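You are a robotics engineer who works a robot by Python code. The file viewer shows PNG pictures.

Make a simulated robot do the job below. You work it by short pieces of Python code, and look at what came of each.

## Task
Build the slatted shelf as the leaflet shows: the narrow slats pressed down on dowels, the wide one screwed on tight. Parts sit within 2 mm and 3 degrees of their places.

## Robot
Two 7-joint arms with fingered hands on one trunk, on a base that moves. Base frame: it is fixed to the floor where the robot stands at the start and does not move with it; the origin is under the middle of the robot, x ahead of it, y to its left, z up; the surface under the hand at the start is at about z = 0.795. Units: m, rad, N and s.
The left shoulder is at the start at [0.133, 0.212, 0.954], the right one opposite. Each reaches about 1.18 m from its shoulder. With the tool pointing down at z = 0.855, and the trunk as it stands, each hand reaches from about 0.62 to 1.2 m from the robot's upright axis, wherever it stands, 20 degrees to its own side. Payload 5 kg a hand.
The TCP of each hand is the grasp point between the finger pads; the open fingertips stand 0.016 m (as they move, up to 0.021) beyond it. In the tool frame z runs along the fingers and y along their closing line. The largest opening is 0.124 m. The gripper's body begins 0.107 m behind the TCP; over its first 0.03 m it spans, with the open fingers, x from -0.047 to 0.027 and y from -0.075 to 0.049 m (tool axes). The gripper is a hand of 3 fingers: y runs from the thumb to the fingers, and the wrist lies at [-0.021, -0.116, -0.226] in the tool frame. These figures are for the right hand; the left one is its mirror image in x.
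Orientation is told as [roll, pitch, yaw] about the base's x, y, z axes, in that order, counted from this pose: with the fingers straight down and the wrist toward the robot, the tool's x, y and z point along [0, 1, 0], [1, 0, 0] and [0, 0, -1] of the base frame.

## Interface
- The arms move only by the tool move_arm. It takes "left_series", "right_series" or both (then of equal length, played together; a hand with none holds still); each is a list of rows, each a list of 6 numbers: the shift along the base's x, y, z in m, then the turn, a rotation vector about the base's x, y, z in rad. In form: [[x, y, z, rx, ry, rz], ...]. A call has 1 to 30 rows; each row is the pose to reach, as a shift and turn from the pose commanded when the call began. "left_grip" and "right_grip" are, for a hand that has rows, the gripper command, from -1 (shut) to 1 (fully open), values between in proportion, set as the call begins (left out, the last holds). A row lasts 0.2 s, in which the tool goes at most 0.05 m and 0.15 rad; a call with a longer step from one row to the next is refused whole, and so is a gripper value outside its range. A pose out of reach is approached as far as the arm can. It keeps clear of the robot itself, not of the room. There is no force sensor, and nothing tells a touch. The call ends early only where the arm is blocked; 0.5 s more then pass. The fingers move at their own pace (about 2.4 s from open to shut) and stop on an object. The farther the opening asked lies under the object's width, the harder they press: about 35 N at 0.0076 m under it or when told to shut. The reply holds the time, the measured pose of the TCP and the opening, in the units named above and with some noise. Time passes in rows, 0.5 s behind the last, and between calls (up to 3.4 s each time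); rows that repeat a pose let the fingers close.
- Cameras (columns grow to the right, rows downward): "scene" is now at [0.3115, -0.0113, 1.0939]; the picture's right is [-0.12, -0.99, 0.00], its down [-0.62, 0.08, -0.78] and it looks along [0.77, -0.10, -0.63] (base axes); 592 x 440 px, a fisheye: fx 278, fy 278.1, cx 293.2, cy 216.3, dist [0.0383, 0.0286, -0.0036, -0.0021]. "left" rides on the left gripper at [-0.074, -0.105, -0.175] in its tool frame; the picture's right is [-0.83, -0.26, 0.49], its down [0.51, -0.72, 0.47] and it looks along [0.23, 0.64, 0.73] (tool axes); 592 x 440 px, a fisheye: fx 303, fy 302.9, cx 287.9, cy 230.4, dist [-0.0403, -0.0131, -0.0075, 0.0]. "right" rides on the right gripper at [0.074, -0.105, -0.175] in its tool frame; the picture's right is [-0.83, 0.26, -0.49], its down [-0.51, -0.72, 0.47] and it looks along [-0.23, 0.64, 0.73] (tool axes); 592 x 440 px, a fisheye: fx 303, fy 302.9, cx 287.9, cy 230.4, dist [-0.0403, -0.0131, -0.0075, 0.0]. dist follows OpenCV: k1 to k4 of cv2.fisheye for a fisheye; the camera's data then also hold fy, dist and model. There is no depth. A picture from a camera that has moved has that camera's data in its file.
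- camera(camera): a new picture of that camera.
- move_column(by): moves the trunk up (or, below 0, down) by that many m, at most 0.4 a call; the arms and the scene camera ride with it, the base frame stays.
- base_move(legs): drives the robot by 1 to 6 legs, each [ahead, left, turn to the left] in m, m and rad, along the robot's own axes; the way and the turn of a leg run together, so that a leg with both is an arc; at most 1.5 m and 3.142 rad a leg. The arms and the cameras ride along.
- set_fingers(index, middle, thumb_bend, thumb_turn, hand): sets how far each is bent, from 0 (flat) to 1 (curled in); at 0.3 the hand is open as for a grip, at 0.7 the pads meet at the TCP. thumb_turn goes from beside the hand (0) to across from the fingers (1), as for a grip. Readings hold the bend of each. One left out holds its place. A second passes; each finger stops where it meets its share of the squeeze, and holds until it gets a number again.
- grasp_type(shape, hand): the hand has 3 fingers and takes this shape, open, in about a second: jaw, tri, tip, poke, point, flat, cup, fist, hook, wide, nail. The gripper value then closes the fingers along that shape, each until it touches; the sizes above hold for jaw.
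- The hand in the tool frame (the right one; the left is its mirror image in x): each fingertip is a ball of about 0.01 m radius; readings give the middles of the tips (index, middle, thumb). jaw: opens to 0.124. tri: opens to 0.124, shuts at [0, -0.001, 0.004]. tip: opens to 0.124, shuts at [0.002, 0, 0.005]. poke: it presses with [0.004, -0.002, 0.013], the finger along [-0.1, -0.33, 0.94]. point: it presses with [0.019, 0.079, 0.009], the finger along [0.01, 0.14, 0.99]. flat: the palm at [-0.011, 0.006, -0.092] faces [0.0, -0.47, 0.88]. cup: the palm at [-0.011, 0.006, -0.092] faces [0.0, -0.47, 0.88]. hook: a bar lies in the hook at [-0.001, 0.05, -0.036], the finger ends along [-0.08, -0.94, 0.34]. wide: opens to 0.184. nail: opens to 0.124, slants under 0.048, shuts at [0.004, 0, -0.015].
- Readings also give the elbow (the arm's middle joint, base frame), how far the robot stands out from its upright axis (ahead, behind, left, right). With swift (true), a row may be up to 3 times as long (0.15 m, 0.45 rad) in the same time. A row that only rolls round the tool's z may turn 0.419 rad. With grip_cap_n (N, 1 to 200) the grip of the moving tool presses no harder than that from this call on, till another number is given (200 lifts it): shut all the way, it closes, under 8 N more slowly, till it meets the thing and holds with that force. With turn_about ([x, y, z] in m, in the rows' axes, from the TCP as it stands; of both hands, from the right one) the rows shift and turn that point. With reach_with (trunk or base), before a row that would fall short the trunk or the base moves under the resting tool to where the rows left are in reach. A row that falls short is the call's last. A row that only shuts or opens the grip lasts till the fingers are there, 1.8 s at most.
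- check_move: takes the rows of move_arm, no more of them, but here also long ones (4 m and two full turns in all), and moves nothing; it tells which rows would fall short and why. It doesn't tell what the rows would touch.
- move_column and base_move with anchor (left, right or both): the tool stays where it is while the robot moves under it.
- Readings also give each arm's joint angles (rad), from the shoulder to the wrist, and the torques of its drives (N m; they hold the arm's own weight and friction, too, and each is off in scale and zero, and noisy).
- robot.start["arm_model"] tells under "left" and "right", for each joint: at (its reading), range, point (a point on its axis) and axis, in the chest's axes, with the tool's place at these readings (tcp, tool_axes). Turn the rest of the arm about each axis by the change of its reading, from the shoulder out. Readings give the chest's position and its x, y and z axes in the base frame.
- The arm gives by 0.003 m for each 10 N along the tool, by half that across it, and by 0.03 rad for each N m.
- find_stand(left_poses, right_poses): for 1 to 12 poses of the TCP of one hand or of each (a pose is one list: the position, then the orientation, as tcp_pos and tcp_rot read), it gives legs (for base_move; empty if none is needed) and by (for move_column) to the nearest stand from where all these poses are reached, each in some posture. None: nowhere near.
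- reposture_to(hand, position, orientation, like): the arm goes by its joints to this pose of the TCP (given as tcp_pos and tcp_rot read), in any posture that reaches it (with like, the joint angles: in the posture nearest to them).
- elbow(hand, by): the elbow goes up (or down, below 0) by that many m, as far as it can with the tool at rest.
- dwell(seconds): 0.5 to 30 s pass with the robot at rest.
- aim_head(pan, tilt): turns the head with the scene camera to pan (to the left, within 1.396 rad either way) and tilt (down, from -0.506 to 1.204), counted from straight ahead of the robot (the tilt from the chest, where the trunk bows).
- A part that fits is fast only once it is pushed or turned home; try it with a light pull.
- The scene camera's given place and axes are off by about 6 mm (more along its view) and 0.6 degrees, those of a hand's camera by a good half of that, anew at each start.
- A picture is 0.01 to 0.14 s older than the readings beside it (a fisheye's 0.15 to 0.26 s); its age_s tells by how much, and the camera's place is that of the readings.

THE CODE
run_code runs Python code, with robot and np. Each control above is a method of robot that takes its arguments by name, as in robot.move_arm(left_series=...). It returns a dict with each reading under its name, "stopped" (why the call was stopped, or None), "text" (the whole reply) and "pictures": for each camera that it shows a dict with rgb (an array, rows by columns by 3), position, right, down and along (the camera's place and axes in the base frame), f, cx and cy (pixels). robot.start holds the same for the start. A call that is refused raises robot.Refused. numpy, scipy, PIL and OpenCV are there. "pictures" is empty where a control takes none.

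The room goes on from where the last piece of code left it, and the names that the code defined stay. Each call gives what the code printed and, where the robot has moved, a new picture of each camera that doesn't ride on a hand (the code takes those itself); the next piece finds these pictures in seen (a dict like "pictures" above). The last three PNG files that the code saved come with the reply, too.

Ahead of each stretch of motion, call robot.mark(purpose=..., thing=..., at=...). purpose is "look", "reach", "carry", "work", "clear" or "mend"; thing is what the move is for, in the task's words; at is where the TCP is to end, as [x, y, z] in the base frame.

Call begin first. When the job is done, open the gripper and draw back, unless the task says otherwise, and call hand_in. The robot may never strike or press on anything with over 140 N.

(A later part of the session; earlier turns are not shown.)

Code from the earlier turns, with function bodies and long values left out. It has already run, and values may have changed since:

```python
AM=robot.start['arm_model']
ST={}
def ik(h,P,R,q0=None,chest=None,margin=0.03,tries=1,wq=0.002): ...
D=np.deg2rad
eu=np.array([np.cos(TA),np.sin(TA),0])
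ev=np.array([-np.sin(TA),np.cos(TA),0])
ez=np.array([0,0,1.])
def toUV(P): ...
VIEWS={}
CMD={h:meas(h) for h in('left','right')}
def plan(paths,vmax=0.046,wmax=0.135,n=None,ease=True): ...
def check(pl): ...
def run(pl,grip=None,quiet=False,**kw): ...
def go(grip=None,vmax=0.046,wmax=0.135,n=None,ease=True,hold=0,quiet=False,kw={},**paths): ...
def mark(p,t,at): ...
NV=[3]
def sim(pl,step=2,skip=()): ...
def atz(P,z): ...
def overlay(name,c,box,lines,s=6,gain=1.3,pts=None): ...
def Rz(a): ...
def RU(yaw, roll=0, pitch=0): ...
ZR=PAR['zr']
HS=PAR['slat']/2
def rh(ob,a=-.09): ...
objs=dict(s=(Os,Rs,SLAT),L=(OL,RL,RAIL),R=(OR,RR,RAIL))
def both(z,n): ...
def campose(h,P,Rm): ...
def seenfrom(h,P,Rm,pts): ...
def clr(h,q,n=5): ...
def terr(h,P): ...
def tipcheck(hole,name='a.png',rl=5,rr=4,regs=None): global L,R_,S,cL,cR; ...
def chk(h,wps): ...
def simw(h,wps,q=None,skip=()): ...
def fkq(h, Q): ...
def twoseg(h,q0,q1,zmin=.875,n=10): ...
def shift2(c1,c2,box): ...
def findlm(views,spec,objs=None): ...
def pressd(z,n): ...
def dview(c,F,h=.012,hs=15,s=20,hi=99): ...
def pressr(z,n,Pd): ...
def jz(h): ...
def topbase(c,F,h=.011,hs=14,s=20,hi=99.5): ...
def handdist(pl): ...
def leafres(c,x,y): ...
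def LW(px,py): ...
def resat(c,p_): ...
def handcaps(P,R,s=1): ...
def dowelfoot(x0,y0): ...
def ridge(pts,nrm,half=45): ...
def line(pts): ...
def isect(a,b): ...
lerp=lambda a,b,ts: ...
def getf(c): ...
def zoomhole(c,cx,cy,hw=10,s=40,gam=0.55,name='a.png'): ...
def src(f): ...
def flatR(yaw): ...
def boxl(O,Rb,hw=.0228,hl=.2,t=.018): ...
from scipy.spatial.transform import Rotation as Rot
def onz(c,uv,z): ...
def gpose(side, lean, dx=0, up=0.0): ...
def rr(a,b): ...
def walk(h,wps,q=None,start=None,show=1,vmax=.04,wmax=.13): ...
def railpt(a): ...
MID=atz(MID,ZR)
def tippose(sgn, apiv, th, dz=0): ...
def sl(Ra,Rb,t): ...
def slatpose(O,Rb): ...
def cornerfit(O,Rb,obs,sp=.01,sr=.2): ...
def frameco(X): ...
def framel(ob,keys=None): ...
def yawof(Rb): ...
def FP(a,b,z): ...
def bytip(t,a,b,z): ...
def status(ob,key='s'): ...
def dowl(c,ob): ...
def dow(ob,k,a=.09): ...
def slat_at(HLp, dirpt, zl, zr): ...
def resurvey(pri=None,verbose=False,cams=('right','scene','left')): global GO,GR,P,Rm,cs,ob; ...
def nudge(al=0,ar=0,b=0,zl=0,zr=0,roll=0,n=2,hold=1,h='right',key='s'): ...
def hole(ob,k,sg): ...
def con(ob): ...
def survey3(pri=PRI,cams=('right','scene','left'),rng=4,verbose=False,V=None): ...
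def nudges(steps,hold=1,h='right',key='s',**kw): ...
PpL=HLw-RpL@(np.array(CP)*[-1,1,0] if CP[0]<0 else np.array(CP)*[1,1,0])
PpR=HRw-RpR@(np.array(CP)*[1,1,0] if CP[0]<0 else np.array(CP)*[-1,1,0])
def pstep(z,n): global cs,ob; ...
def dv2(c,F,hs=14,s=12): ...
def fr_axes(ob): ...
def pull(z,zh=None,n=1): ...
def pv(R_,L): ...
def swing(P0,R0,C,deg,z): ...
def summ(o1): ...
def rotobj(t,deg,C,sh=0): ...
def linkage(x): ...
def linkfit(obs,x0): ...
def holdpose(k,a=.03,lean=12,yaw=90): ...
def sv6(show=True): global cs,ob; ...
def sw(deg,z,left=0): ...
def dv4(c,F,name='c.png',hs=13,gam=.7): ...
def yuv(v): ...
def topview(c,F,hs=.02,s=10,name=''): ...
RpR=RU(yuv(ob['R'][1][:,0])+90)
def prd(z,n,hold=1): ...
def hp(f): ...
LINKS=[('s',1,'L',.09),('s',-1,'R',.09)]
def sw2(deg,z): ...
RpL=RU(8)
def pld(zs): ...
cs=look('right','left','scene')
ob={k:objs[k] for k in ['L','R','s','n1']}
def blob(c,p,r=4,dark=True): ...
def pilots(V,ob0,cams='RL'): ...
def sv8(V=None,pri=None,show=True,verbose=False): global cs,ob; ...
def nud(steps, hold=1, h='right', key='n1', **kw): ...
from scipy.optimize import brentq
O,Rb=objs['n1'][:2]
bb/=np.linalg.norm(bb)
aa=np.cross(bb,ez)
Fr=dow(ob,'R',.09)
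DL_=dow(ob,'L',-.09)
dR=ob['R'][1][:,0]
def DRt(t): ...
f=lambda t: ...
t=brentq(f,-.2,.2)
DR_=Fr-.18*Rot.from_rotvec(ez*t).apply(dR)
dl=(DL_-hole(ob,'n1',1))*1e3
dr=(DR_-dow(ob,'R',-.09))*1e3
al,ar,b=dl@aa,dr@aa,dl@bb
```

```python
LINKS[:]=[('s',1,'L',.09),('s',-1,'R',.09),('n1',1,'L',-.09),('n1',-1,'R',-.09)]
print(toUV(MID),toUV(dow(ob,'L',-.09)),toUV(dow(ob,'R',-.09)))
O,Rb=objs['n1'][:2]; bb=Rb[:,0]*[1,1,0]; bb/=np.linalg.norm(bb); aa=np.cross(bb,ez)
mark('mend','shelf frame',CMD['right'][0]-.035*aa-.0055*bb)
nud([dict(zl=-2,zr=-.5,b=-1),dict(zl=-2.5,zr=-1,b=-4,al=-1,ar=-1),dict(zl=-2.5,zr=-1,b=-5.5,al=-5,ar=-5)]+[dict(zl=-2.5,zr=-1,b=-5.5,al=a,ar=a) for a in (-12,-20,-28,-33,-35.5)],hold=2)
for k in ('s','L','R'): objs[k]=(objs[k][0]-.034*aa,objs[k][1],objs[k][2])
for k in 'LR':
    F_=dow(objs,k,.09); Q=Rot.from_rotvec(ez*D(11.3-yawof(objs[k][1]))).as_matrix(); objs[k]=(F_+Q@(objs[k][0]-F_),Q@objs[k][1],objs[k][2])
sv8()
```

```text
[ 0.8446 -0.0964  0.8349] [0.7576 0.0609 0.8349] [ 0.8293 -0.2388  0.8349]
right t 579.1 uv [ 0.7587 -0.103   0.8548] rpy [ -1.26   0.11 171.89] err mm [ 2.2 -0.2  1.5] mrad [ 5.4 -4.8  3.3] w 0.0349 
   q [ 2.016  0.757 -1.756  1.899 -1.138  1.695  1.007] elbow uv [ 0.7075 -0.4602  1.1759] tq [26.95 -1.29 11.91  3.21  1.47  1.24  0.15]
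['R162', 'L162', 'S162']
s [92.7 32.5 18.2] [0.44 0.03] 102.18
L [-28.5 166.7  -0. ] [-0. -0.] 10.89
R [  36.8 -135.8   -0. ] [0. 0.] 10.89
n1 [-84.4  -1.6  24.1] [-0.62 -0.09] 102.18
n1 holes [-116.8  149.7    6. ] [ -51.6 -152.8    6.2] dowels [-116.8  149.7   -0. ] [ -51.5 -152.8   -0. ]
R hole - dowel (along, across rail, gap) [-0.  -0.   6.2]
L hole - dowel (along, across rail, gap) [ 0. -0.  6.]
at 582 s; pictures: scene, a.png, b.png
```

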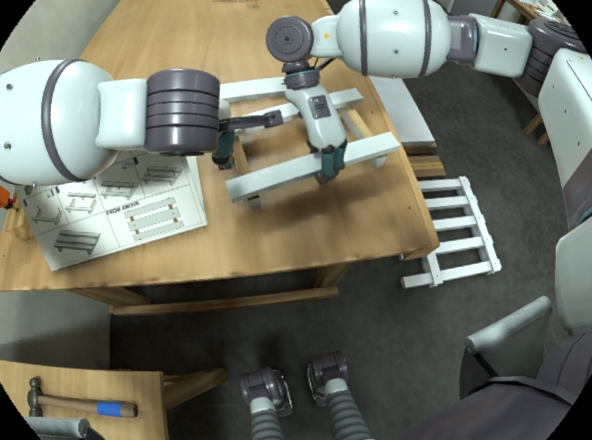

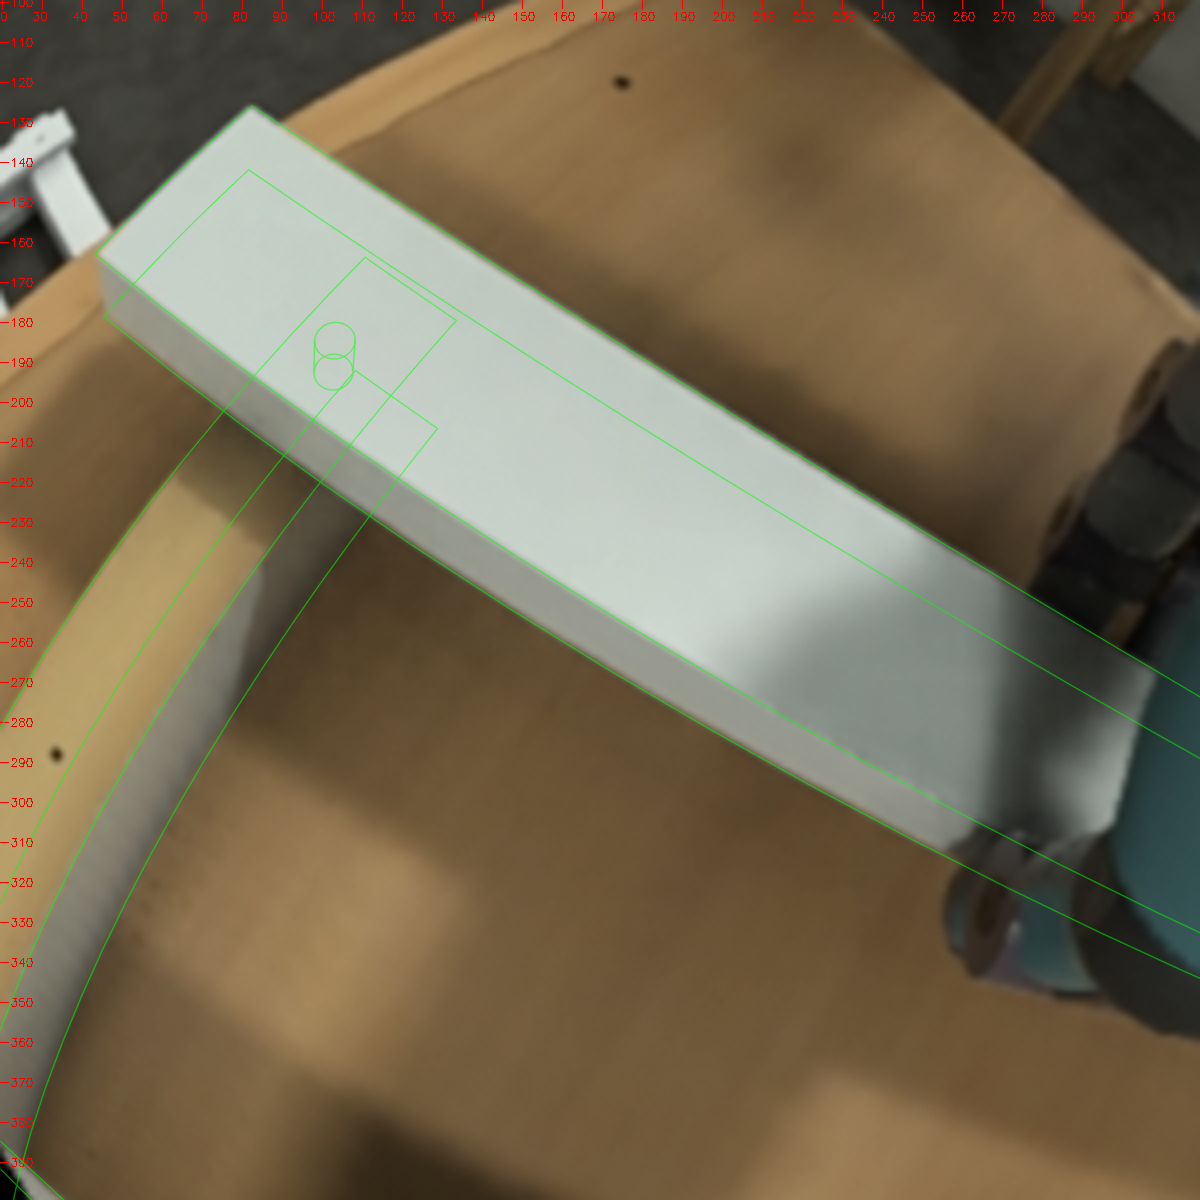

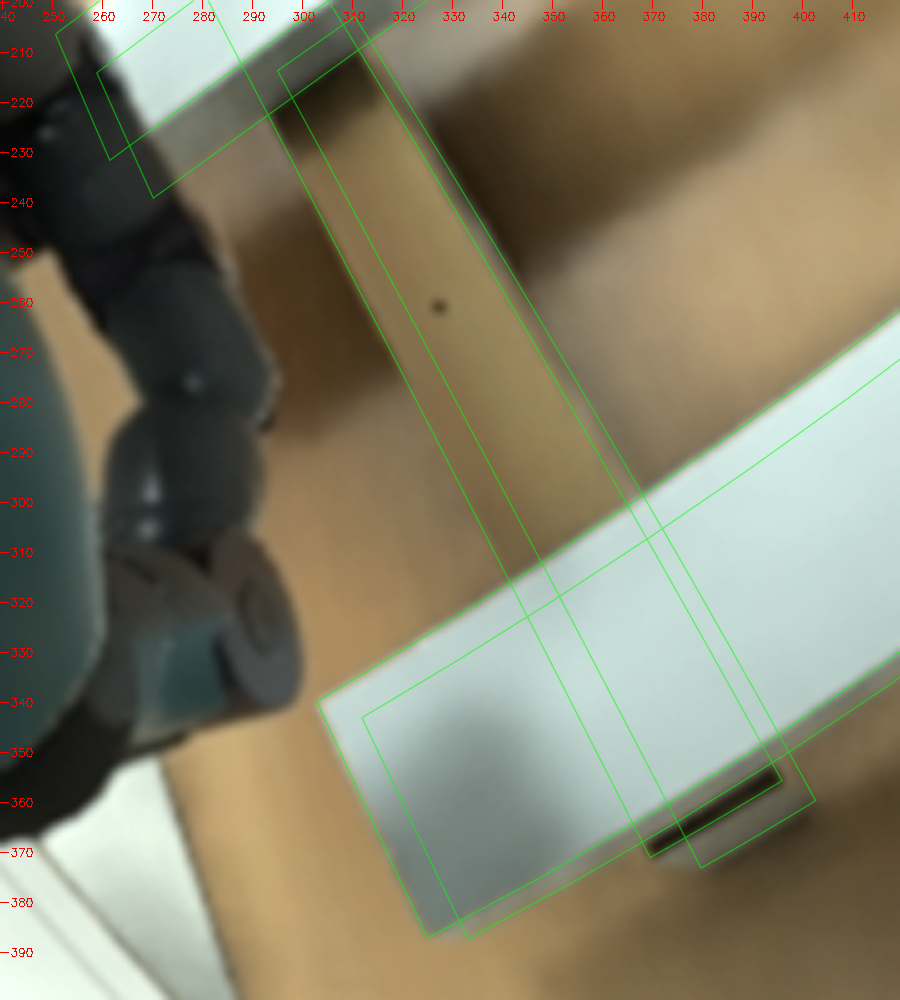

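```python
O,Rb=objs['n1'][:2]; bb=Rb[:,0]*[1,1,0]; bb/=np.linalg.norm(bb); aa=np.cross(bb,ez)
mark('work','shelf frame',CMD['right'][0]-.0045*bb)
keep=dict(objs)
nud([dict(al=1.2,ar=1.2,b=-2),dict(al=1.2,ar=1.2,b=-4.7)],hold=2)
objs['n1']=(keep['n1'][0]-.004*bb,)+tuple(keep['n1'][1:])
for k in 'LR':
    F_=dow(objs,k,.09); Q=Rot.from_rotvec(ez*D(1.2)).as_matrix(); objs[k]=(F_+Q@(objs[k][0]-F_),Q@objs[k][1],objs[k][2])
sv8(verbose=True)
```

```text
right t 583.1 uv [ 0.759  -0.1053  0.8544] rpy [ -1.26  -0.06 172.  ] err mm [0.2 1.7 1.1] mrad [ 4.7 -1.9  5.3] w 0.0341 
   q [ 2.016  0.763 -1.756  1.895 -1.14   1.7    0.998] elbow uv [ 0.708  -0.4678  1.1731] tq [28.35  1.06 12.87  0.94  0.83  1.35  0.32]
['R163', 'L163', 'S163']
[('R163', 's', 2, 0.26), ('R163', 'L', 12, 0.07), ('R163', 'R', 22, 0.05), ('R163', 'n1', 60, 0.14), ('L163', 's', 39, 0.04), ('L163', 'L', 13, 0.25), ('L163', 'n1', 40, 0.19), ('S163', 's', 24, 0.09), ('S163', 'L', 17, 0.23), ('S163', 'R', 28, 0.1), ('S163', 'n1', 67, 0.13)]
lm [(('R', (0, 0, 0)), [-0.0, -0.0]), (('L', (0, 0, 0)), [-0.0, 0.0]), (('R', (0, 0, 0)), [-0.0, -0.0]), (('L', (0, 0, 0)), [-0.0, 0.0]), (('R', (0, 0, 0)), [-0.0, -0.0]), (('L', (0, 0, 0)), [-0.0, 0.0]), (('R', (0, 0, 0)), [-0.0, -0.0]), (('L', (0, 0, 0)), [-0.0, 0.0])]
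cams [[0.0, 1.2, 0.6, 1.5, 1.6, 0.7], [-1.0, -0.8, -1.3, -0.5, 0.0, 0.8], [0.5, 0.7, -0.0, 1.7, -1.0, 0.6]]
s sd [0.94 0.86 0.36 4.61 2.13 1.98]
L sd [0.9  0.88 0.   0.   0.   2.61]
R sd [0.92 0.88 0.   0.   0.   2.61]
n1 sd [0.87 0.85 0.29 4.46 1.73 1.91]
s [93.5 30.8 18.3] [0.46 0.12] 102.44
L [-28.3 164.2  -0. ] [-0. -0.] 11.29
R [  38.4 -138.    -0. ] [0. 0.] 11.29
n1 [-83.4  -4.5  24.2] [-0.51 -0.  ] 102.43
n1 holes [-116.5  146.5    5.9] [ -49.9 -155.6    6.5] dowels [-116.5  146.5   -0. ] [ -49.9 -155.6   -0. ]
R hole - dowel (along, across rail, gap) [-0.   0.   6.5]
L hole - dowel (along, across rail, gap) [ 0.  -0.   5.9]
at 586 s; pictures: scene, a.png, b.png
```

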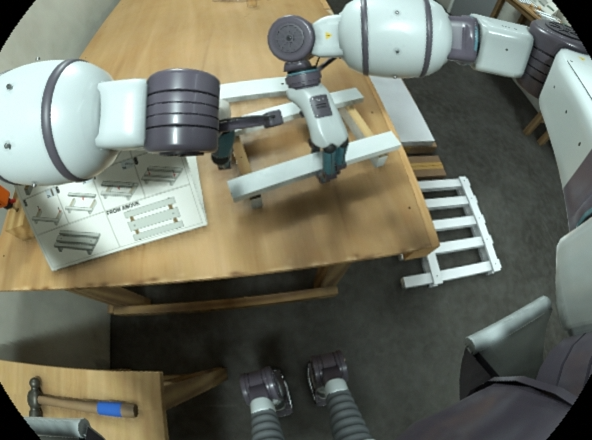

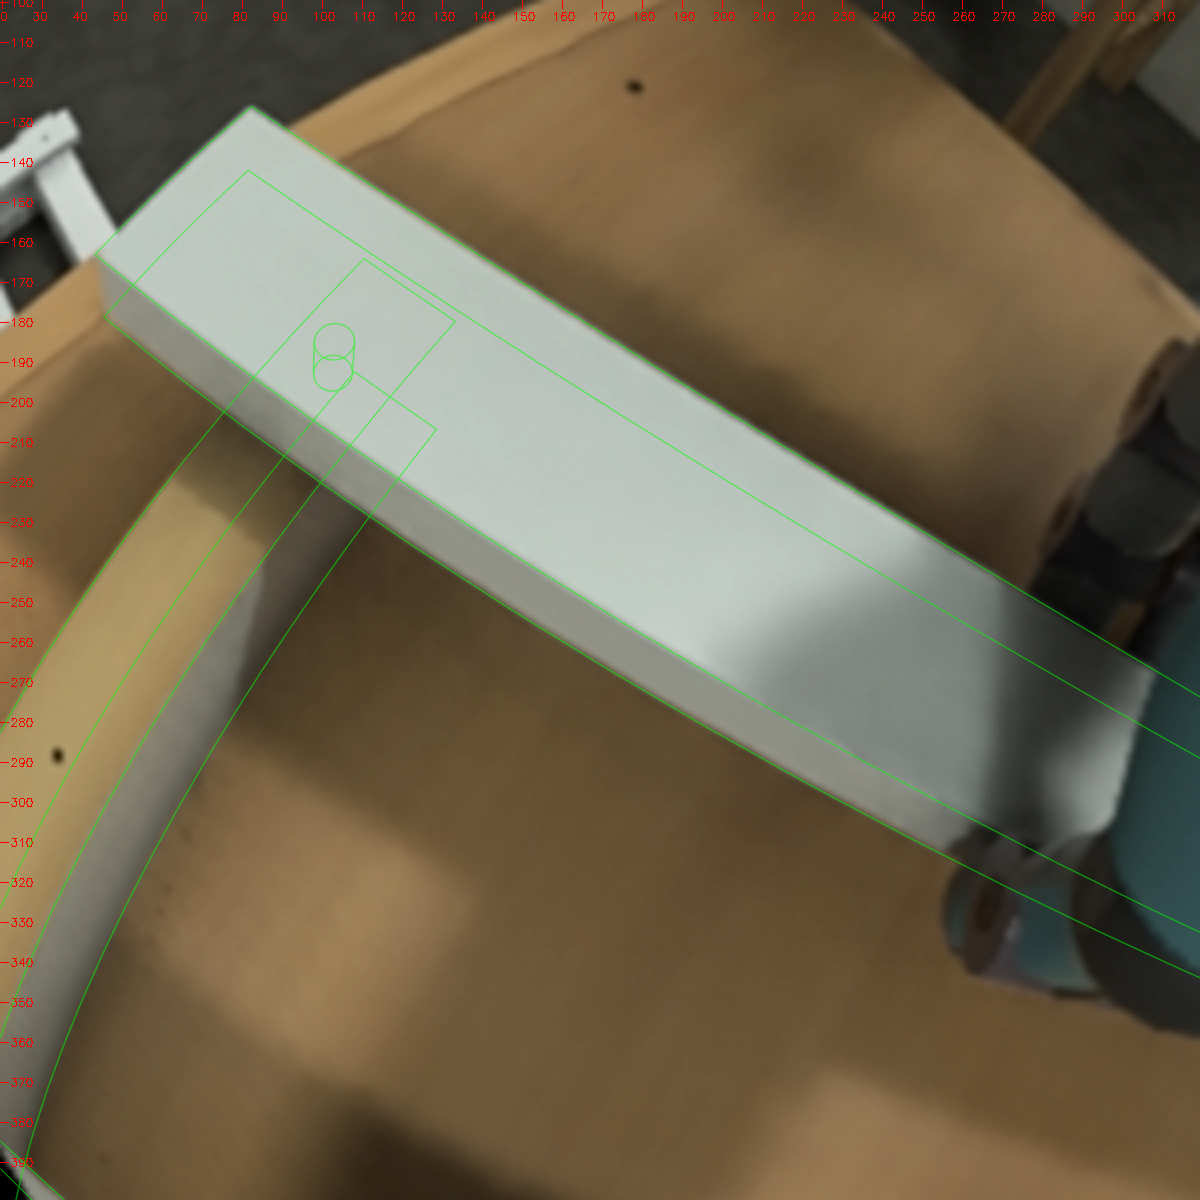

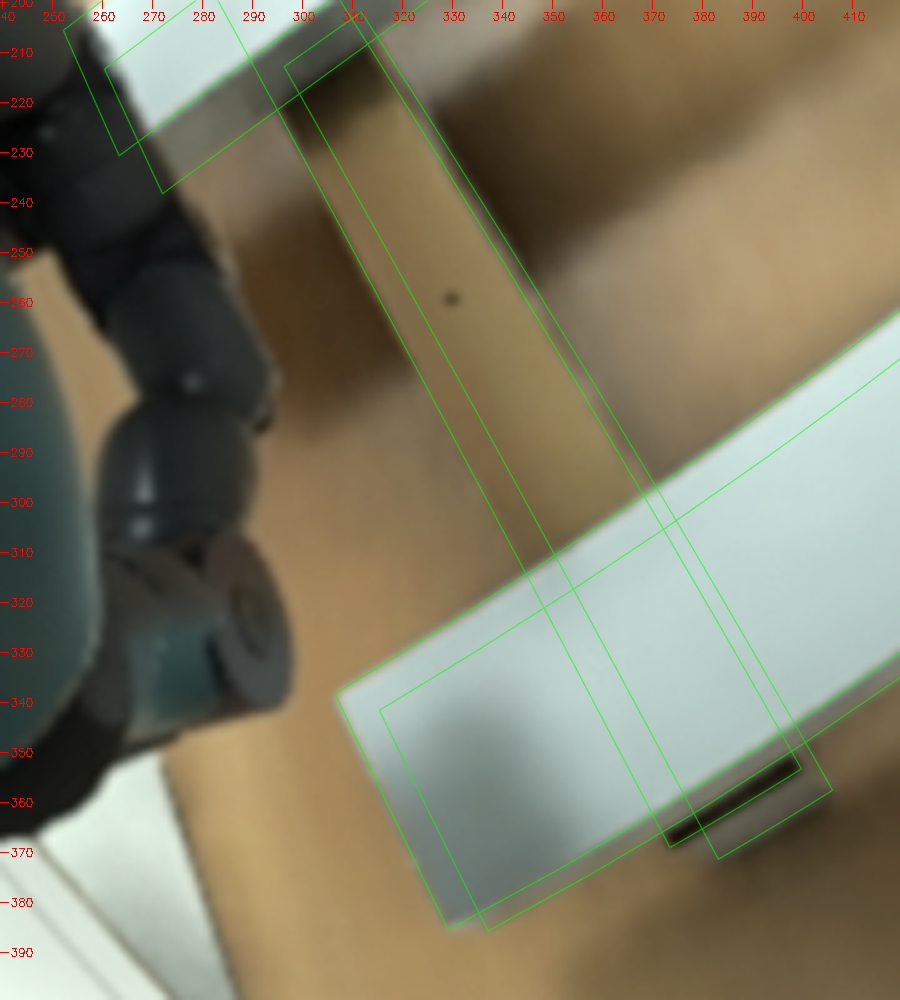

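```python
print(toUV(PpL),yuv(RpL) if 0 else np.round(np.degrees(Rot.from_matrix(RpL@RU(0).T).as_rotvec()),1),toUV(PpR),np.round(np.degrees(Rot.from_matrix(RpR@RU(0).T).as_rotvec()),1))
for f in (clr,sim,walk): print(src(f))
print(toUV(dow(ob,'L',.09)),toUV(dow(ob,'L',-.09)),toUV(dow(ob,'R',-.09)),ST['left_fingertips'])
```

```text
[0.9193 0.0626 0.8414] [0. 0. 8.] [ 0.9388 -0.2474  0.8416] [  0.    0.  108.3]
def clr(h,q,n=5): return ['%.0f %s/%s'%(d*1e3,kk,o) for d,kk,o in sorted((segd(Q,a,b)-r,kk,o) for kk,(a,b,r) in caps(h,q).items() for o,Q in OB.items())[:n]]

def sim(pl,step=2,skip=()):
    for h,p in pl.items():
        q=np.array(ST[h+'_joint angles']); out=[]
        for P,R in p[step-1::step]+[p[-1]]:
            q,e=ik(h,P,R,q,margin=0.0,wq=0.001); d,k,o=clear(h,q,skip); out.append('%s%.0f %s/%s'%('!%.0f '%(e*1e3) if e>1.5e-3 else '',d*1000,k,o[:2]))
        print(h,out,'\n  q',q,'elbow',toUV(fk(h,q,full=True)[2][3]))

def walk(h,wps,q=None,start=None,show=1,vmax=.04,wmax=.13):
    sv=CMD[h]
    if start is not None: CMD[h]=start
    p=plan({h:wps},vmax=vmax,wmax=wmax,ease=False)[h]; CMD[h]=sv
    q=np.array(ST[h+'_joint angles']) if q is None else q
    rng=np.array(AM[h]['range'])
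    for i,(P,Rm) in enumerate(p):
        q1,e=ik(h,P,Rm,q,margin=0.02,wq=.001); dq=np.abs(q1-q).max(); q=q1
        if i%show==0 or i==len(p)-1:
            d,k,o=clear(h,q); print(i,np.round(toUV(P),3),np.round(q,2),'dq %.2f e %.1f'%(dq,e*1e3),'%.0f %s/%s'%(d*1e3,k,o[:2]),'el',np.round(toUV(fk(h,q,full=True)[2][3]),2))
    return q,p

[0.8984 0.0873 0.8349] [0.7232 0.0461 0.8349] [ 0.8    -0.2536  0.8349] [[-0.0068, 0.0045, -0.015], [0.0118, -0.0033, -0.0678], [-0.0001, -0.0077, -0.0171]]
at 586 s; pictures: none, as the robot has not moved
```

```python
O,Rb=objs['s'][:2]
for off in (0,.02):
  for yw in (10,0,-10,-20,-30):
    Pa=atz(O+(HS-off)*Rb[:,0],.8455); Ra=RU(yw)
    p=plan({'left':[(atz(Pa,.885)-.02*eu,Ra),(Pa,Ra)]})
    q=np.array(ST['left_joint angles'])
    for P_,R_ in p['left']: q,e=ik('left',P_,R_,q,margin=0,wq=.001)
    print(off,yw,np.round(q,2),round(e*1e3,1),clr('left',q,3)); handdist({'left':p['left'][-3:]})
```

```text
0 10 [ 2.05  0.57 -1.83  2.    0.76 -1.34  1.66] 0.0 ['55 hand/leaflet', '84 fing/leaflet', '90 thumb/leaflet']
['36 cam/hand', '15 cam/hand', '14 cam/hand']
0 0 [ 2.05  0.61 -1.84  2.    0.76 -1.21  1.5 ] 0.0 ['47 hand/leaflet', '80 thumb/leaflet', '90 fing/leaflet']
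['54 cam/hand', '37 cam/hand', '34 cam/hand']
0 -10 [ 2.06  0.64 -1.85  2.    0.78 -1.07  1.33] 0.0 ['37 hand/leaflet', '71 thumb/leaflet', '79 fore2/leaflet']
['72 cam/hand', '59 cam/hand', '56 cam/hand']
0 -20 [ 2.08  0.67 -1.86  1.98  0.84 -0.94  1.13] 0.0 ['28 hand/leaflet', '63 thumb/leaflet', '65 fore2/leaflet']
['89 cam/hand', '81 cam/hand', '79 cam/hand']
0 -30 [ 2.1   0.69 -1.88  1.96  0.94 -0.81  0.91] 0.0 ['18 hand/leaflet', '51 fore2/leaflet', '56 thumb/leaflet']
['94 fing/hand', '103 cam/hand', '101 cam/hand']
0.02 10 [ 2.04  0.53 -1.82  1.97  0.76 -1.35  1.67] 0.0 ['75 hand/leaflet', '90 fore/leaflet', '102 fore2/leaflet']
['22 cam/hand', '-5 cam/hand', '-6 cam/hand']
0.02 0 [ 2.05  0.57 -1.83  1.98  0.76 -1.22  1.51] 0.0 ['66 hand/leaflet', '90 fore/leaflet', '95 fore2/leaflet']
['39 cam/hand', '17 cam/hand', '14 cam/hand']
0.02 -10 [ 2.06  0.6  -1.84  1.98  0.78 -1.09  1.34] 0.0 ['56 hand/leaflet', '84 fore2/leaflet', '88 fore/leaflet']
['49 cam/hand', '39 cam/hand', '36 cam/hand']
0.02 -20 [ 2.07  0.63 -1.85  1.96  0.84 -0.95  1.15] 0.0 ['45 hand/leaflet', '71 fore2/leaflet', '83 thumb/leaflet']
['70 cam/hand', '61 cam/hand', '59 cam/hand']
0.02 -30 [ 2.09  0.65 -1.87  1.94  0.94 -0.82  0.93] 0.0 ['34 hand/leaflet', '56 fore2/leaflet', '76 thumb/leaflet']
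['81 fing/hand', '83 cam/hand', '81 cam/hand']
at 586 s; pictures: none, as the robot has not moved
```

```python
Pa=atz(O+(HS-.003)*Rb[:,0],.8455); Ra=RU(-4)
mark('reach','far narrow slat',Pa)
tl=np.array(ST['left_joint torques'])
go(left=[(atz(Pa,.885)-.03*eu,Ra),(atz(Pa,.862),Ra),(Pa,Ra)],vmax=.035,hold=2)
sv8(show=False)
overlay('a.png',cs[1],(150,60,550,440),framel(ob),s=3); overlay('b.png',cs[2],(200,60,420,240),framel(ob),s=5)
```

```text
left t 587.6 uv [0.8992 0.084  0.8463] rpy [  0.11  -0.29 -26.13] err mm [-0.1 -0.5  0.8] mrad [ 1.6 -5.1 -2.2] w 0.0 
   q [ 2.058  0.621 -1.838  2.002  0.761 -1.159  1.431] elbow uv [0.6252 0.5105 1.185 ] tq [50.23 -0.47 23.45  1.68 -0.69  0.61  0.33]
['R164', 'L164', 'S164']
s [93.6 30.4 17.8] [1.05 0.27] 102.4
L [-28.2 163.9  -0. ] [-0. -0.] 11.27
R [  38.2 -138.3   -0. ] [0. 0.] 11.27
n1 [-83.5  -4.9  24.6] [-0.73 -0.17] 102.41
n1 holes [-116.5  146.2    6.7] [ -50.  -155.9    6.6] dowels [-116.5  146.3   -0. ] [ -50.  -155.9   -0. ]
R hole - dowel (along, across rail, gap) [0.  0.  6.6]
L hole - dowel (along, across rail, gap) [-0.  -0.   6.7]
at 590 s; pictures: scene, a.png, b.png
```

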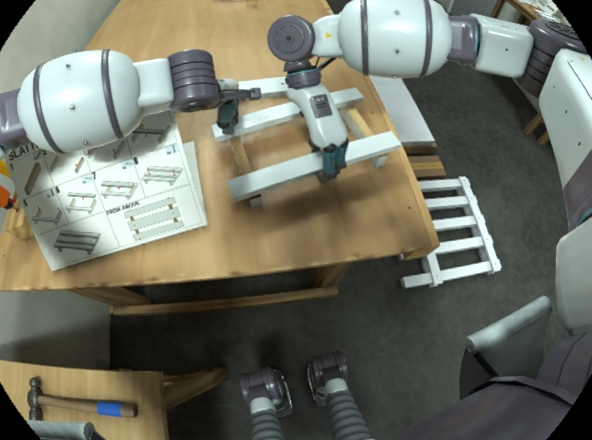

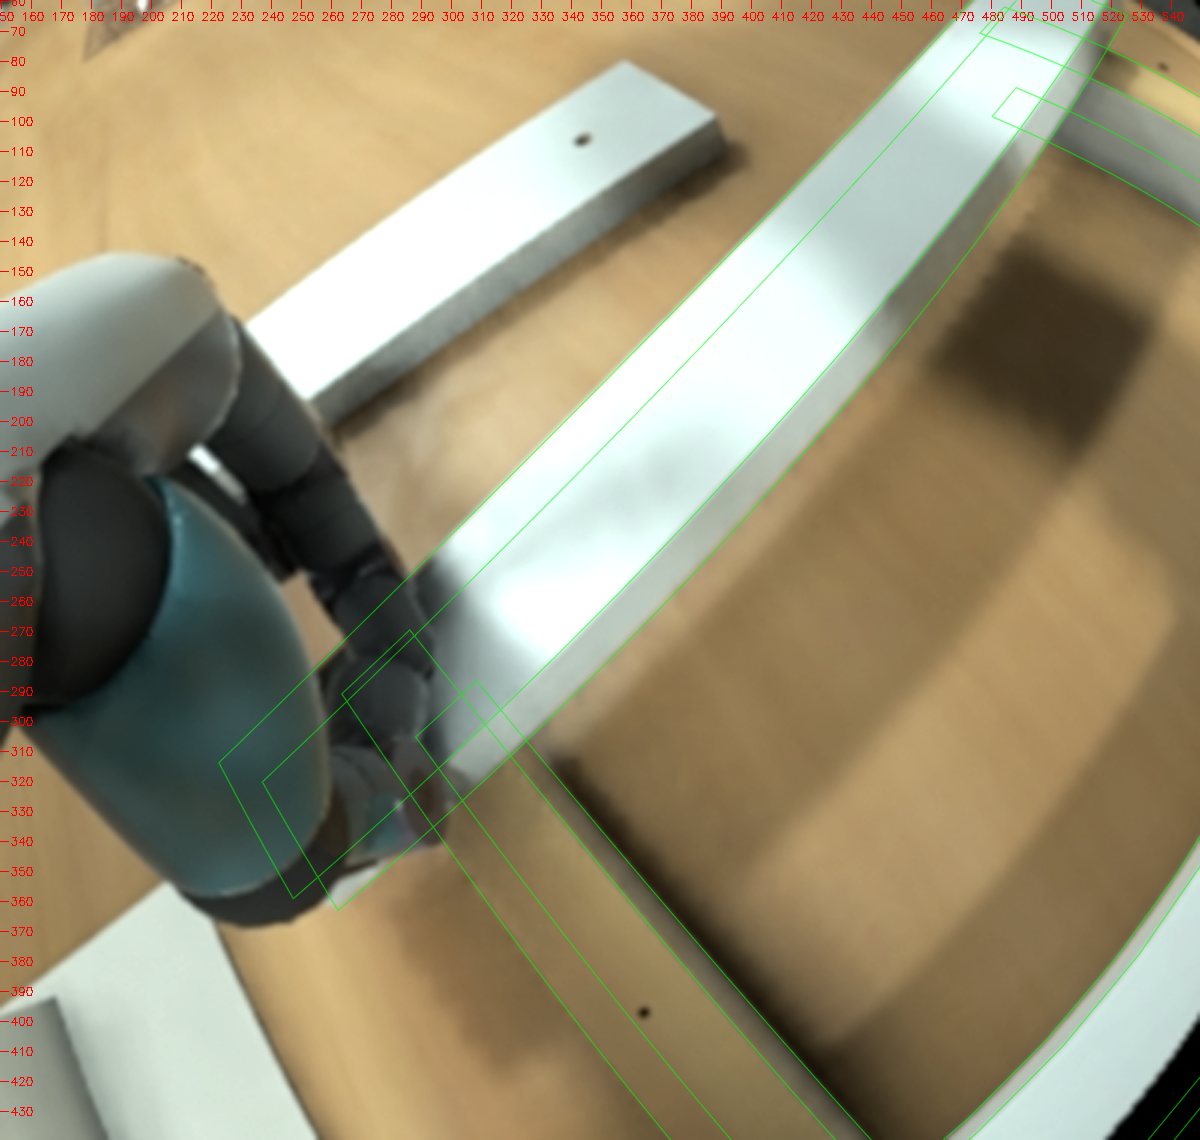

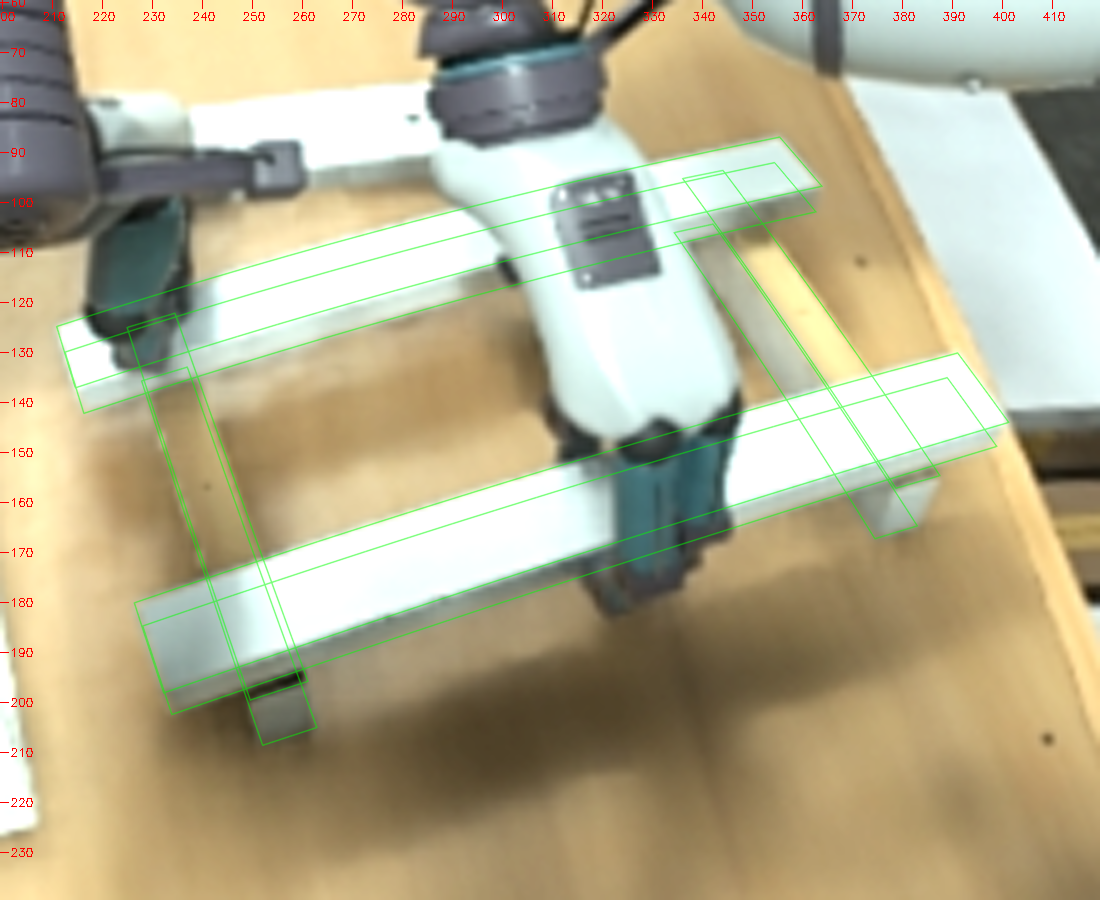

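```python
O,Rb=objs['n1'][:2]; bb=Rb[:,0]*[1,1,0]; bb/=np.linalg.norm(bb); aa=np.cross(bb,ez)
Pc,Rc=CMD['right']; Pl,Rl=CMD['left']
mark('work','shelf frame',Pc-.0045*bb)
run({'left':[(Pl-.004*ez,Rl)]*5,'right':[(Pc,Rc),(Pc-.002*bb-.0003*aa,Rc)]+[(Pc-.0043*bb-.0006*aa,Rc)]*3})
objs['n1']=(O-.003*bb,)+tuple(objs['n1'][1:])
for k in 'LR':
    F_=dow(objs,k,.09); Q=Rot.from_rotvec(ez*D(.9)).as_matrix(); objs[k]=(F_+Q@(objs[k][0]-F_),Q@objs[k][1],objs[k][2])
sv8(show=False)
overlay('a.png',cs[1],(150,60,550,440),framel(ob),s=3); overlay('b.png',cs[0],(0,100,330,440),framel(ob),s=3)
```

```text
left t 591.9 uv [0.8993 0.0836 0.8459] rpy [ -0.34  -0.63 -26.24] err mm [-0.  -0.9  4.4] mrad [ -6.8 -10.5  -4.2] w 0.0 
   q [ 2.053  0.625 -1.834  2.002  0.756 -1.152  1.433] elbow uv [0.6304 0.5138 1.1824] tq [45.03 -0.7  17.22  1.48  0.28 -0.13  0.09]
right t 591.9 uv [ 0.7601 -0.1119  0.8534] rpy [ -1.26  -0.06 172.12] err mm [ 0.8 -0.6  0.1] mrad [ 4.7 -1.9  7.3] w 0.034 
   q [ 2.016  0.773 -1.756  1.899 -1.141  1.702  0.991] elbow uv [ 0.7047 -0.4684  1.173 ] tq [28.58  2.04 12.06  2.21  1.28  1.98  0.41]
['R165', 'L165', 'S165']
s [92.5 30.  17.8] [1.02 0.27] 101.89
L [-27.5 161.5  -0. ] [-0. -0.] 12.68
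R [  36.3 -141.3   -0. ] [0. 0.] 12.69
n1 [-83.6  -9.7  24.5] [-0.72 -0.2 ] 101.9
n1 holes [-115.3  141.7    6.6] [ -51.5 -161.     6.3] dowels [-115.3  141.7   -0. ] [ -51.5 -161.    -0. ]
R hole - dowel (along, across rail, gap) [0.  0.  6.3]
L hole - dowel (along, across rail, gap) [ 0.  -0.   6.6]
at 595 s; pictures: scene, a.png, b.png
```

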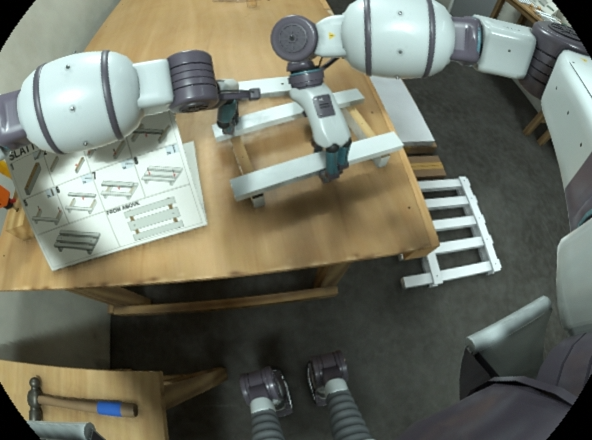

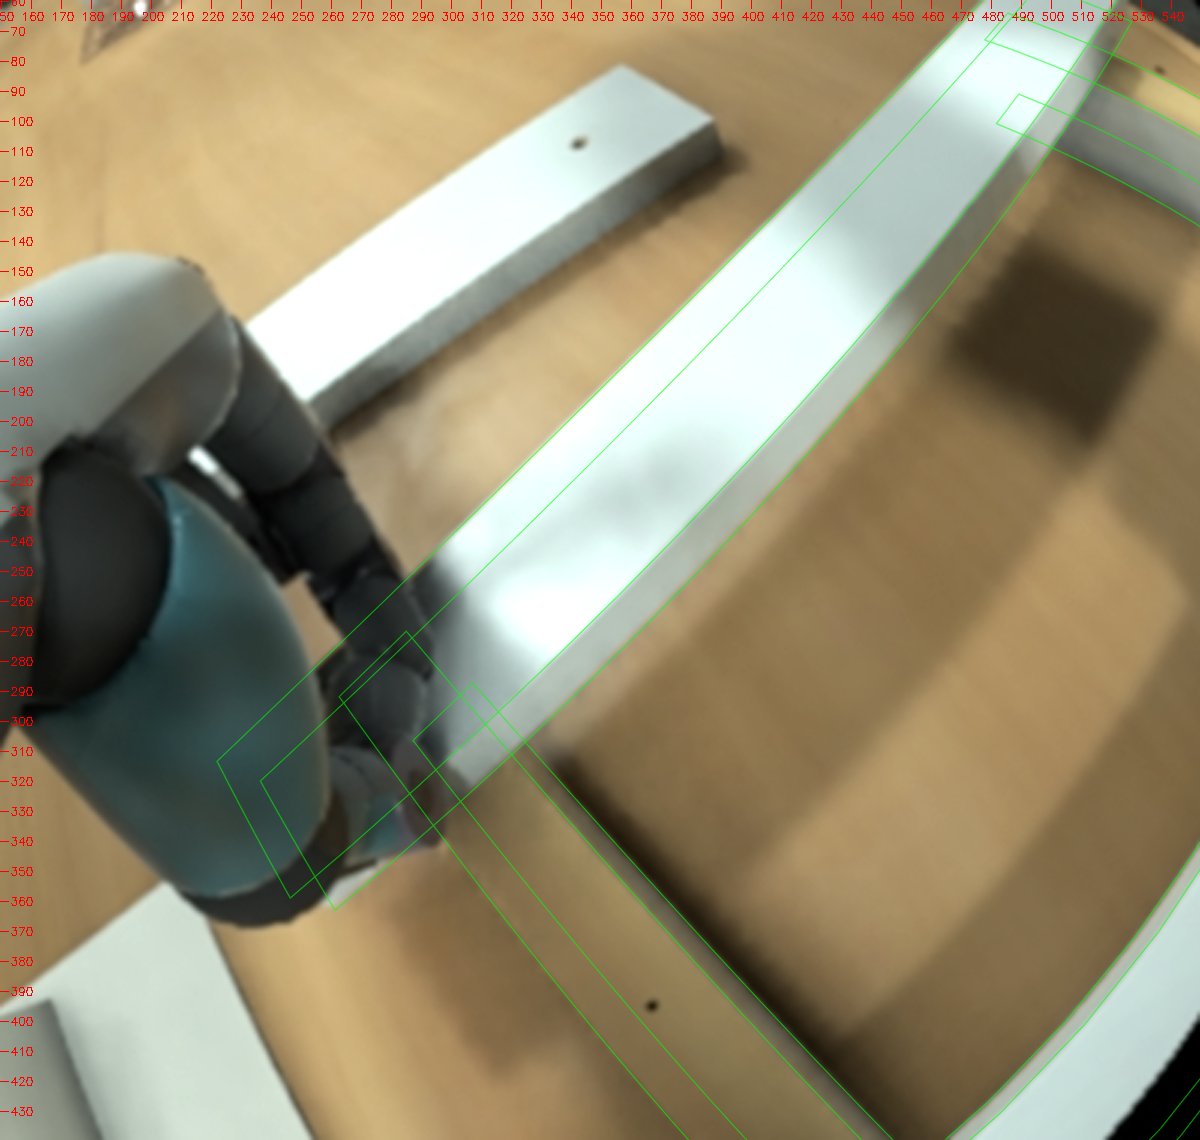

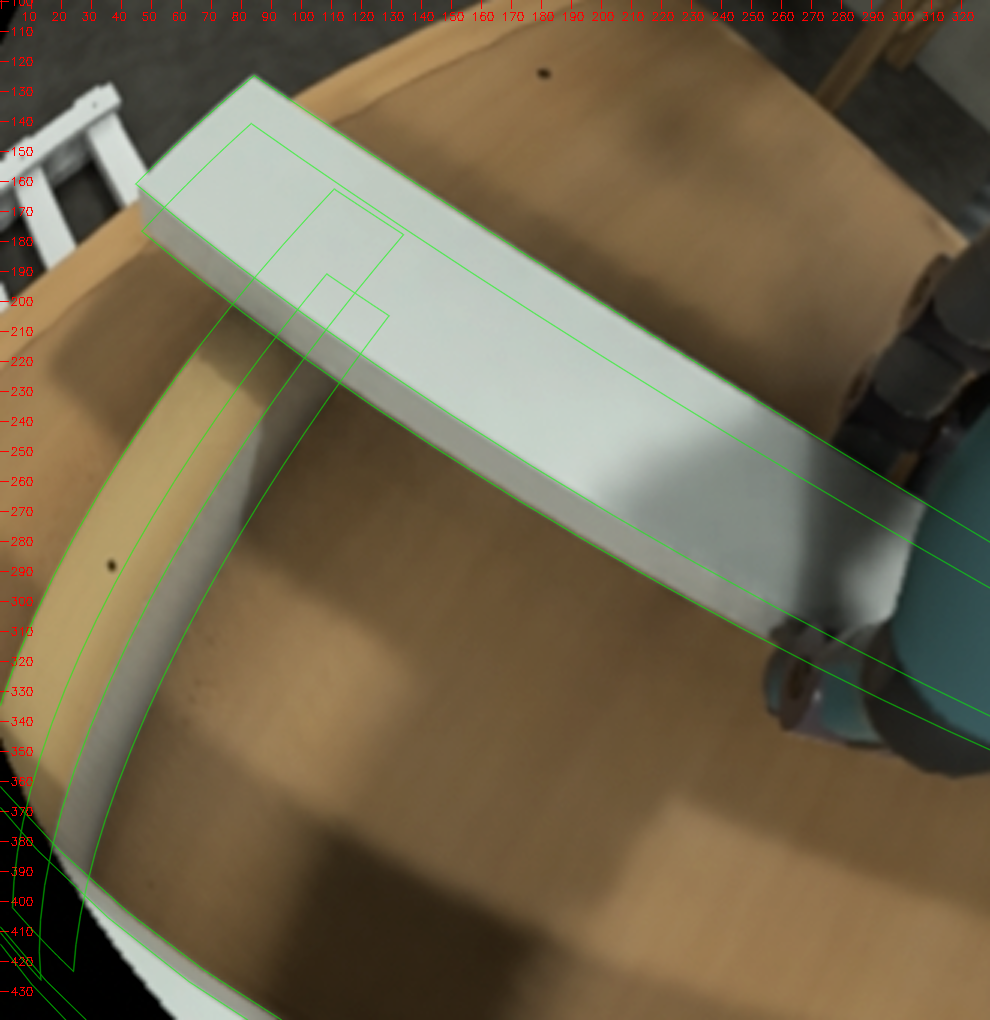

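```python
Pc,Rc=CMD['right']
mark('work','shelf frame',Pc+.002*bb)
run({'right':[(Pc+.001*bb+.0001*aa,Rc)]+[(Pc+.002*bb+.0003*aa,Rc)]*3})
def skew(): return round(yawof(ob['L'][1])/2+yawof(ob['R'][1])/2-(yawof(ob['s'][1])/2+yawof(ob['n1'][1])/2-90),2)
sv8(show=False); print('skew',skew())
sv8(show=False); print('skew',skew())
```

```text
right t 595.6 uv [ 0.7586 -0.1098  0.8533] rpy [ -1.26  -0.06 172.  ] err mm [-0.5 -0.5  0. ] mrad [ 4.7 -1.9  5.3] w 0.0341 
   q [ 2.016  0.768 -1.756  1.897 -1.141  1.702  0.997] elbow uv [ 0.7047 -0.4691  1.171 ] tq [29.28 -0.46 14.77  1.88  1.2   0.34  0.19]
['R166', 'L166', 'S166']
s [91.5 29.6 17.8] [1.06 0.28] 101.69
L [-28.2 162.2  -0. ] [-0. -0.] 12.08
R [  34.5 -140.8   -0. ] [ 0. -0.] 12.09
n1 [-85.1  -8.2  24.5] [-0.77 -0.18] 101.69
n1 holes [-116.2  143.3    6.5] [ -53.5 -159.7    6.4] dowels [-116.2  143.3   -0. ] [ -53.5 -159.7   -0. ]
R hole - dowel (along, across rail, gap) [0.  0.  6.4]
L hole - dowel (along, across rail, gap) [ 0.  -0.   6.5]
skew 0.4
['R167', 'L167', 'S167']
s [91.3 29.6 17.7] [1.08 0.31] 101.7
L [-28.5 162.3  -0. ] [-0. -0.] 12.0
R [  34.3 -140.7   -0. ] [ 0. -0.] 12.01
n1 [-85.3  -8.   24.5] [-0.72 -0.17] 101.71
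n1 holes [-116.5  143.6    6.6] [ -53.7 -159.4    6.4] dowels [-116.5  143.6   -0. ] [ -53.7 -159.4   -0. ]
R hole - dowel (along, across rail, gap) [0.  0.  6.4]
L hole - dowel (along, across rail, gap) [ 0.  -0.   6.6]
skew 0.3
at 603 s; pictures: scene
```

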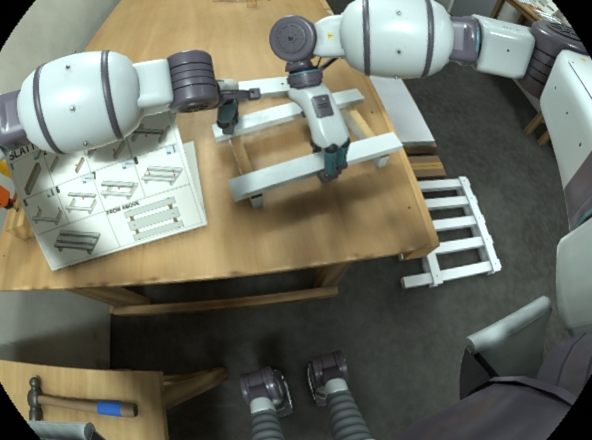

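```python
def flat(o,z):
    O,Rb,m=o; x=Rb[:,0]*[1,1,0]; x/=np.linalg.norm(x); return (atz(O,z),np.stack([x,np.cross(ez,x),ez],1),m)
def skewfit(V,n1flat=False,sc=(.0015,.003),keys=('s','L','R','n1'),verbose=False,wide=None):
    o={k:objs[k] for k in keys}; o['s']=flat(o['s'],ZR+.018)
    pri={'s':[.003,.003,0,0,0,.03],'L':[.003,.003,0,0,0,.03],'R':[.003,.003,0,0,0,.03],'n1':[.003,.003,.001,.01,.005,.03]}
    if n1flat: o['n1']=flat(o['n1'],ZR+.018); pri['n1']=[.003,.003,0,0,0,.03]
    if 'w' in keys: o['w']=flat(o['w'],ZR+.018); pri['w']=[.003,.003,0,0,0,.03]
    lm=pilots(V,o) if 'w' not in keys else []
    c2,o2=jfit2(V,o,pri,lm*4,rng=3,its=3,sc=sc,verbose=verbose,con=con)
    return round(yawof(o2['L'][1])/2+yawof(o2['R'][1])/2-(yawof(o2['s'][1])/2+yawof(o2['n1'][1])/2-90),2),c2,o2
for i in ('164','165','166','167'):
    if i=='164': continue
    print(i,[(k,skewfit([VIEWS[x+i] for x in k])[0]) for k in ('R','L','S','RLS')],[(k,skewfit([VIEWS[x+i] for x in k],sc=(.004,.01))[0]) for k in ('R','L','S','RLS')])
```

```text
165 [('R', np.float64(0.87)), ('L', np.float64(0.13)), ('S', np.float64(0.79)), ('RLS', np.float64(0.79))] [('R', np.float64(0.91)), ('L', np.float64(0.28)), ('S', np.float64(0.86)), ('RLS', np.float64(0.85))]
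166 [('R', np.float64(0.54)), ('L', np.float64(-0.32)), ('S', np.float64(0.34)), ('RLS', np.float64(0.39))] [('R', np.float64(0.57)), ('L', np.float64(-0.11)), ('S', np.float64(0.4)), ('RLS', np.float64(0.46))]
167 [('R', np.float64(0.4)), ('L', np.float64(-0.32)), ('S', np.float64(0.27)), ('RLS', np.float64(0.29))] [('R', np.float64(0.45)), ('L', np.float64(-0.1)), ('S', np.float64(0.34)), ('RLS', np.float64(0.36))]
at 603 s; pictures: none, as the robot has not moved
```

```python
Pc,Rc=CMD['right']
mark('work','narrow slat',Pc+.001*bb-.002*ez)
run({'right':[(Pc+.001*bb+.0003*aa,Rc)]*2+[(Pc+.001*bb+.0003*aa-.002*ez,Rc)]*2})
sv8(show=False); print('skew',skew(),[(k,skewfit([cs_ for cs_ in (VIEWS[x+str(NV[0]-1)] for x in k)],sc=(.003,.006))[0]) for k in ('R','L','S','RLS')])
```

```text
right t 603.6 uv [ 0.7581 -0.1085  0.8536] rpy [ -1.26  -0.06 171.94] err mm [-1.1 -0.2  2.3] mrad [ 4.7 -1.9  4.3] w 0.0341 
   q [ 2.014  0.768 -1.754  1.897 -1.141  1.7    0.998] elbow uv [ 0.7047 -0.4691  1.171 ] tq [27.99 -1.71 12.87  1.59  0.79 -0.13 -0.01]
['R168', 'L168', 'S168']
s [91.3 29.6 17.7] [1.07 0.32] 101.7
L [-28.5 162.5  -0. ] [-0. -0.] 11.9
R [  34.3 -140.5   -0. ] [ 0. -0.] 11.91
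n1 [-85.4  -7.6  24.5] [-0.77 -0.16] 101.71
n1 holes [-116.6  143.9    6.5] [ -53.8 -159.1    6.5] dowels [-116.6  143.9   -0. ] [ -53.8 -159.1   -0. ]
R hole - dowel (along, across rail, gap) [0.  0.  6.5]
L hole - dowel (along, across rail, gap) [ 0.  -0.   6.5]
skew 0.2 [('R', np.float64(0.34)), ('L', np.float64(-0.32)), ('S', np.float64(0.13)), ('RLS', np.float64(0.22))]
at 606 s; pictures: scene
```

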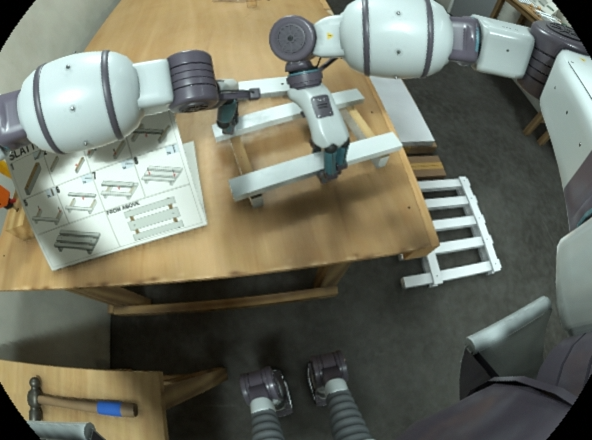

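```python
Pc,Rc=CMD['right']; Pl,Rl=CMD['left']
RpL=RU(12); RpR=RU(193.7)
PpL=atz(dow(ob,'L',-.09),.86)-RpL@np.array([-.003,-.001,0])*[1,1,0]
PpR=atz(dow(ob,'R',-.09),.88)-RpR@np.array([-.003,.002,0])*[1,1,0]
print(toUV(PpL),toUV(PpR))
up=plan({'right':[(atz(Pc,.892),RpR)],'left':[(atz(Pl,.875)-.015*eu,Rl)]},n=3)
sv=dict(CMD); CMD['right']=up['right'][-1]; CMD['left']=up['left'][-1]
tr_=plan({'right':[(atz(PpR,.892)+.02*ev,RpR),(atz(PpR,.879),RpR)],'left':[(atz(PpL,.882)+.03*eu,RpL),(atz(PpL,.862),RpL)]},n=9)
CMD.update(sv)
al_={h:up[h]+tr_[h] for h in up}
sim(al_); handdist(al_); check(al_)
print(AM['left']['range'])
```

```text
[0.7236 0.0466 0.86  ] [ 0.7989 -0.2597  0.88  ]
right ['230 hand/le', '242 hand/le', '279 hand/le', '319 hand/le', '360 hand/le', '375 hand/le', '375 hand/le'] 
  q [ 2.0707  0.9956 -1.769   1.8487 -1.2006  1.8497  0.7609] elbow [ 0.6364 -0.5512  1.1949]
left ['49 hand/le', '56 hand/le', '75 hand/le', '94 fing/le', '92 fing/le', '88 fing/le', '88 fing/le'] 
  q [ 2.016   0.5326 -1.8341  2.3776  0.7171 -1.6697  1.981 ] elbow [0.6503 0.4769 1.1673]
['42 cam/hand', '43 cam/hand', '44 cam/hand', '53 cam/hand', '71 cam/hand', '92 cam/hand', '114 cam/hand', '136 cam/hand', '159 cam/hand', '185 cam/hand', '202 cam/fing', '210 cam/fing']
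every row is in reach
left fingertips at the last pose, as now bent (base frame): [[0.691, -0.235, 0.877], [0.687, -0.215, 0.931], [0.68, -0.226, 0.879]]
right fingertips at the last pose, as now bent (base frame): [[0.616, -0.545, 0.874], [0.618, -0.521, 0.874], [0.674, -0.545, 0.875]]
[[-1.15192, 2.96706], [-0.40143, 2.56563], [-2.56563, 2.56563], [0.03491, 2.51327], [-2.86234, 2.86234], [-2.00713, 2.00713], [-3.00197, 3.00197]]
at 608 s; pictures: scene
```

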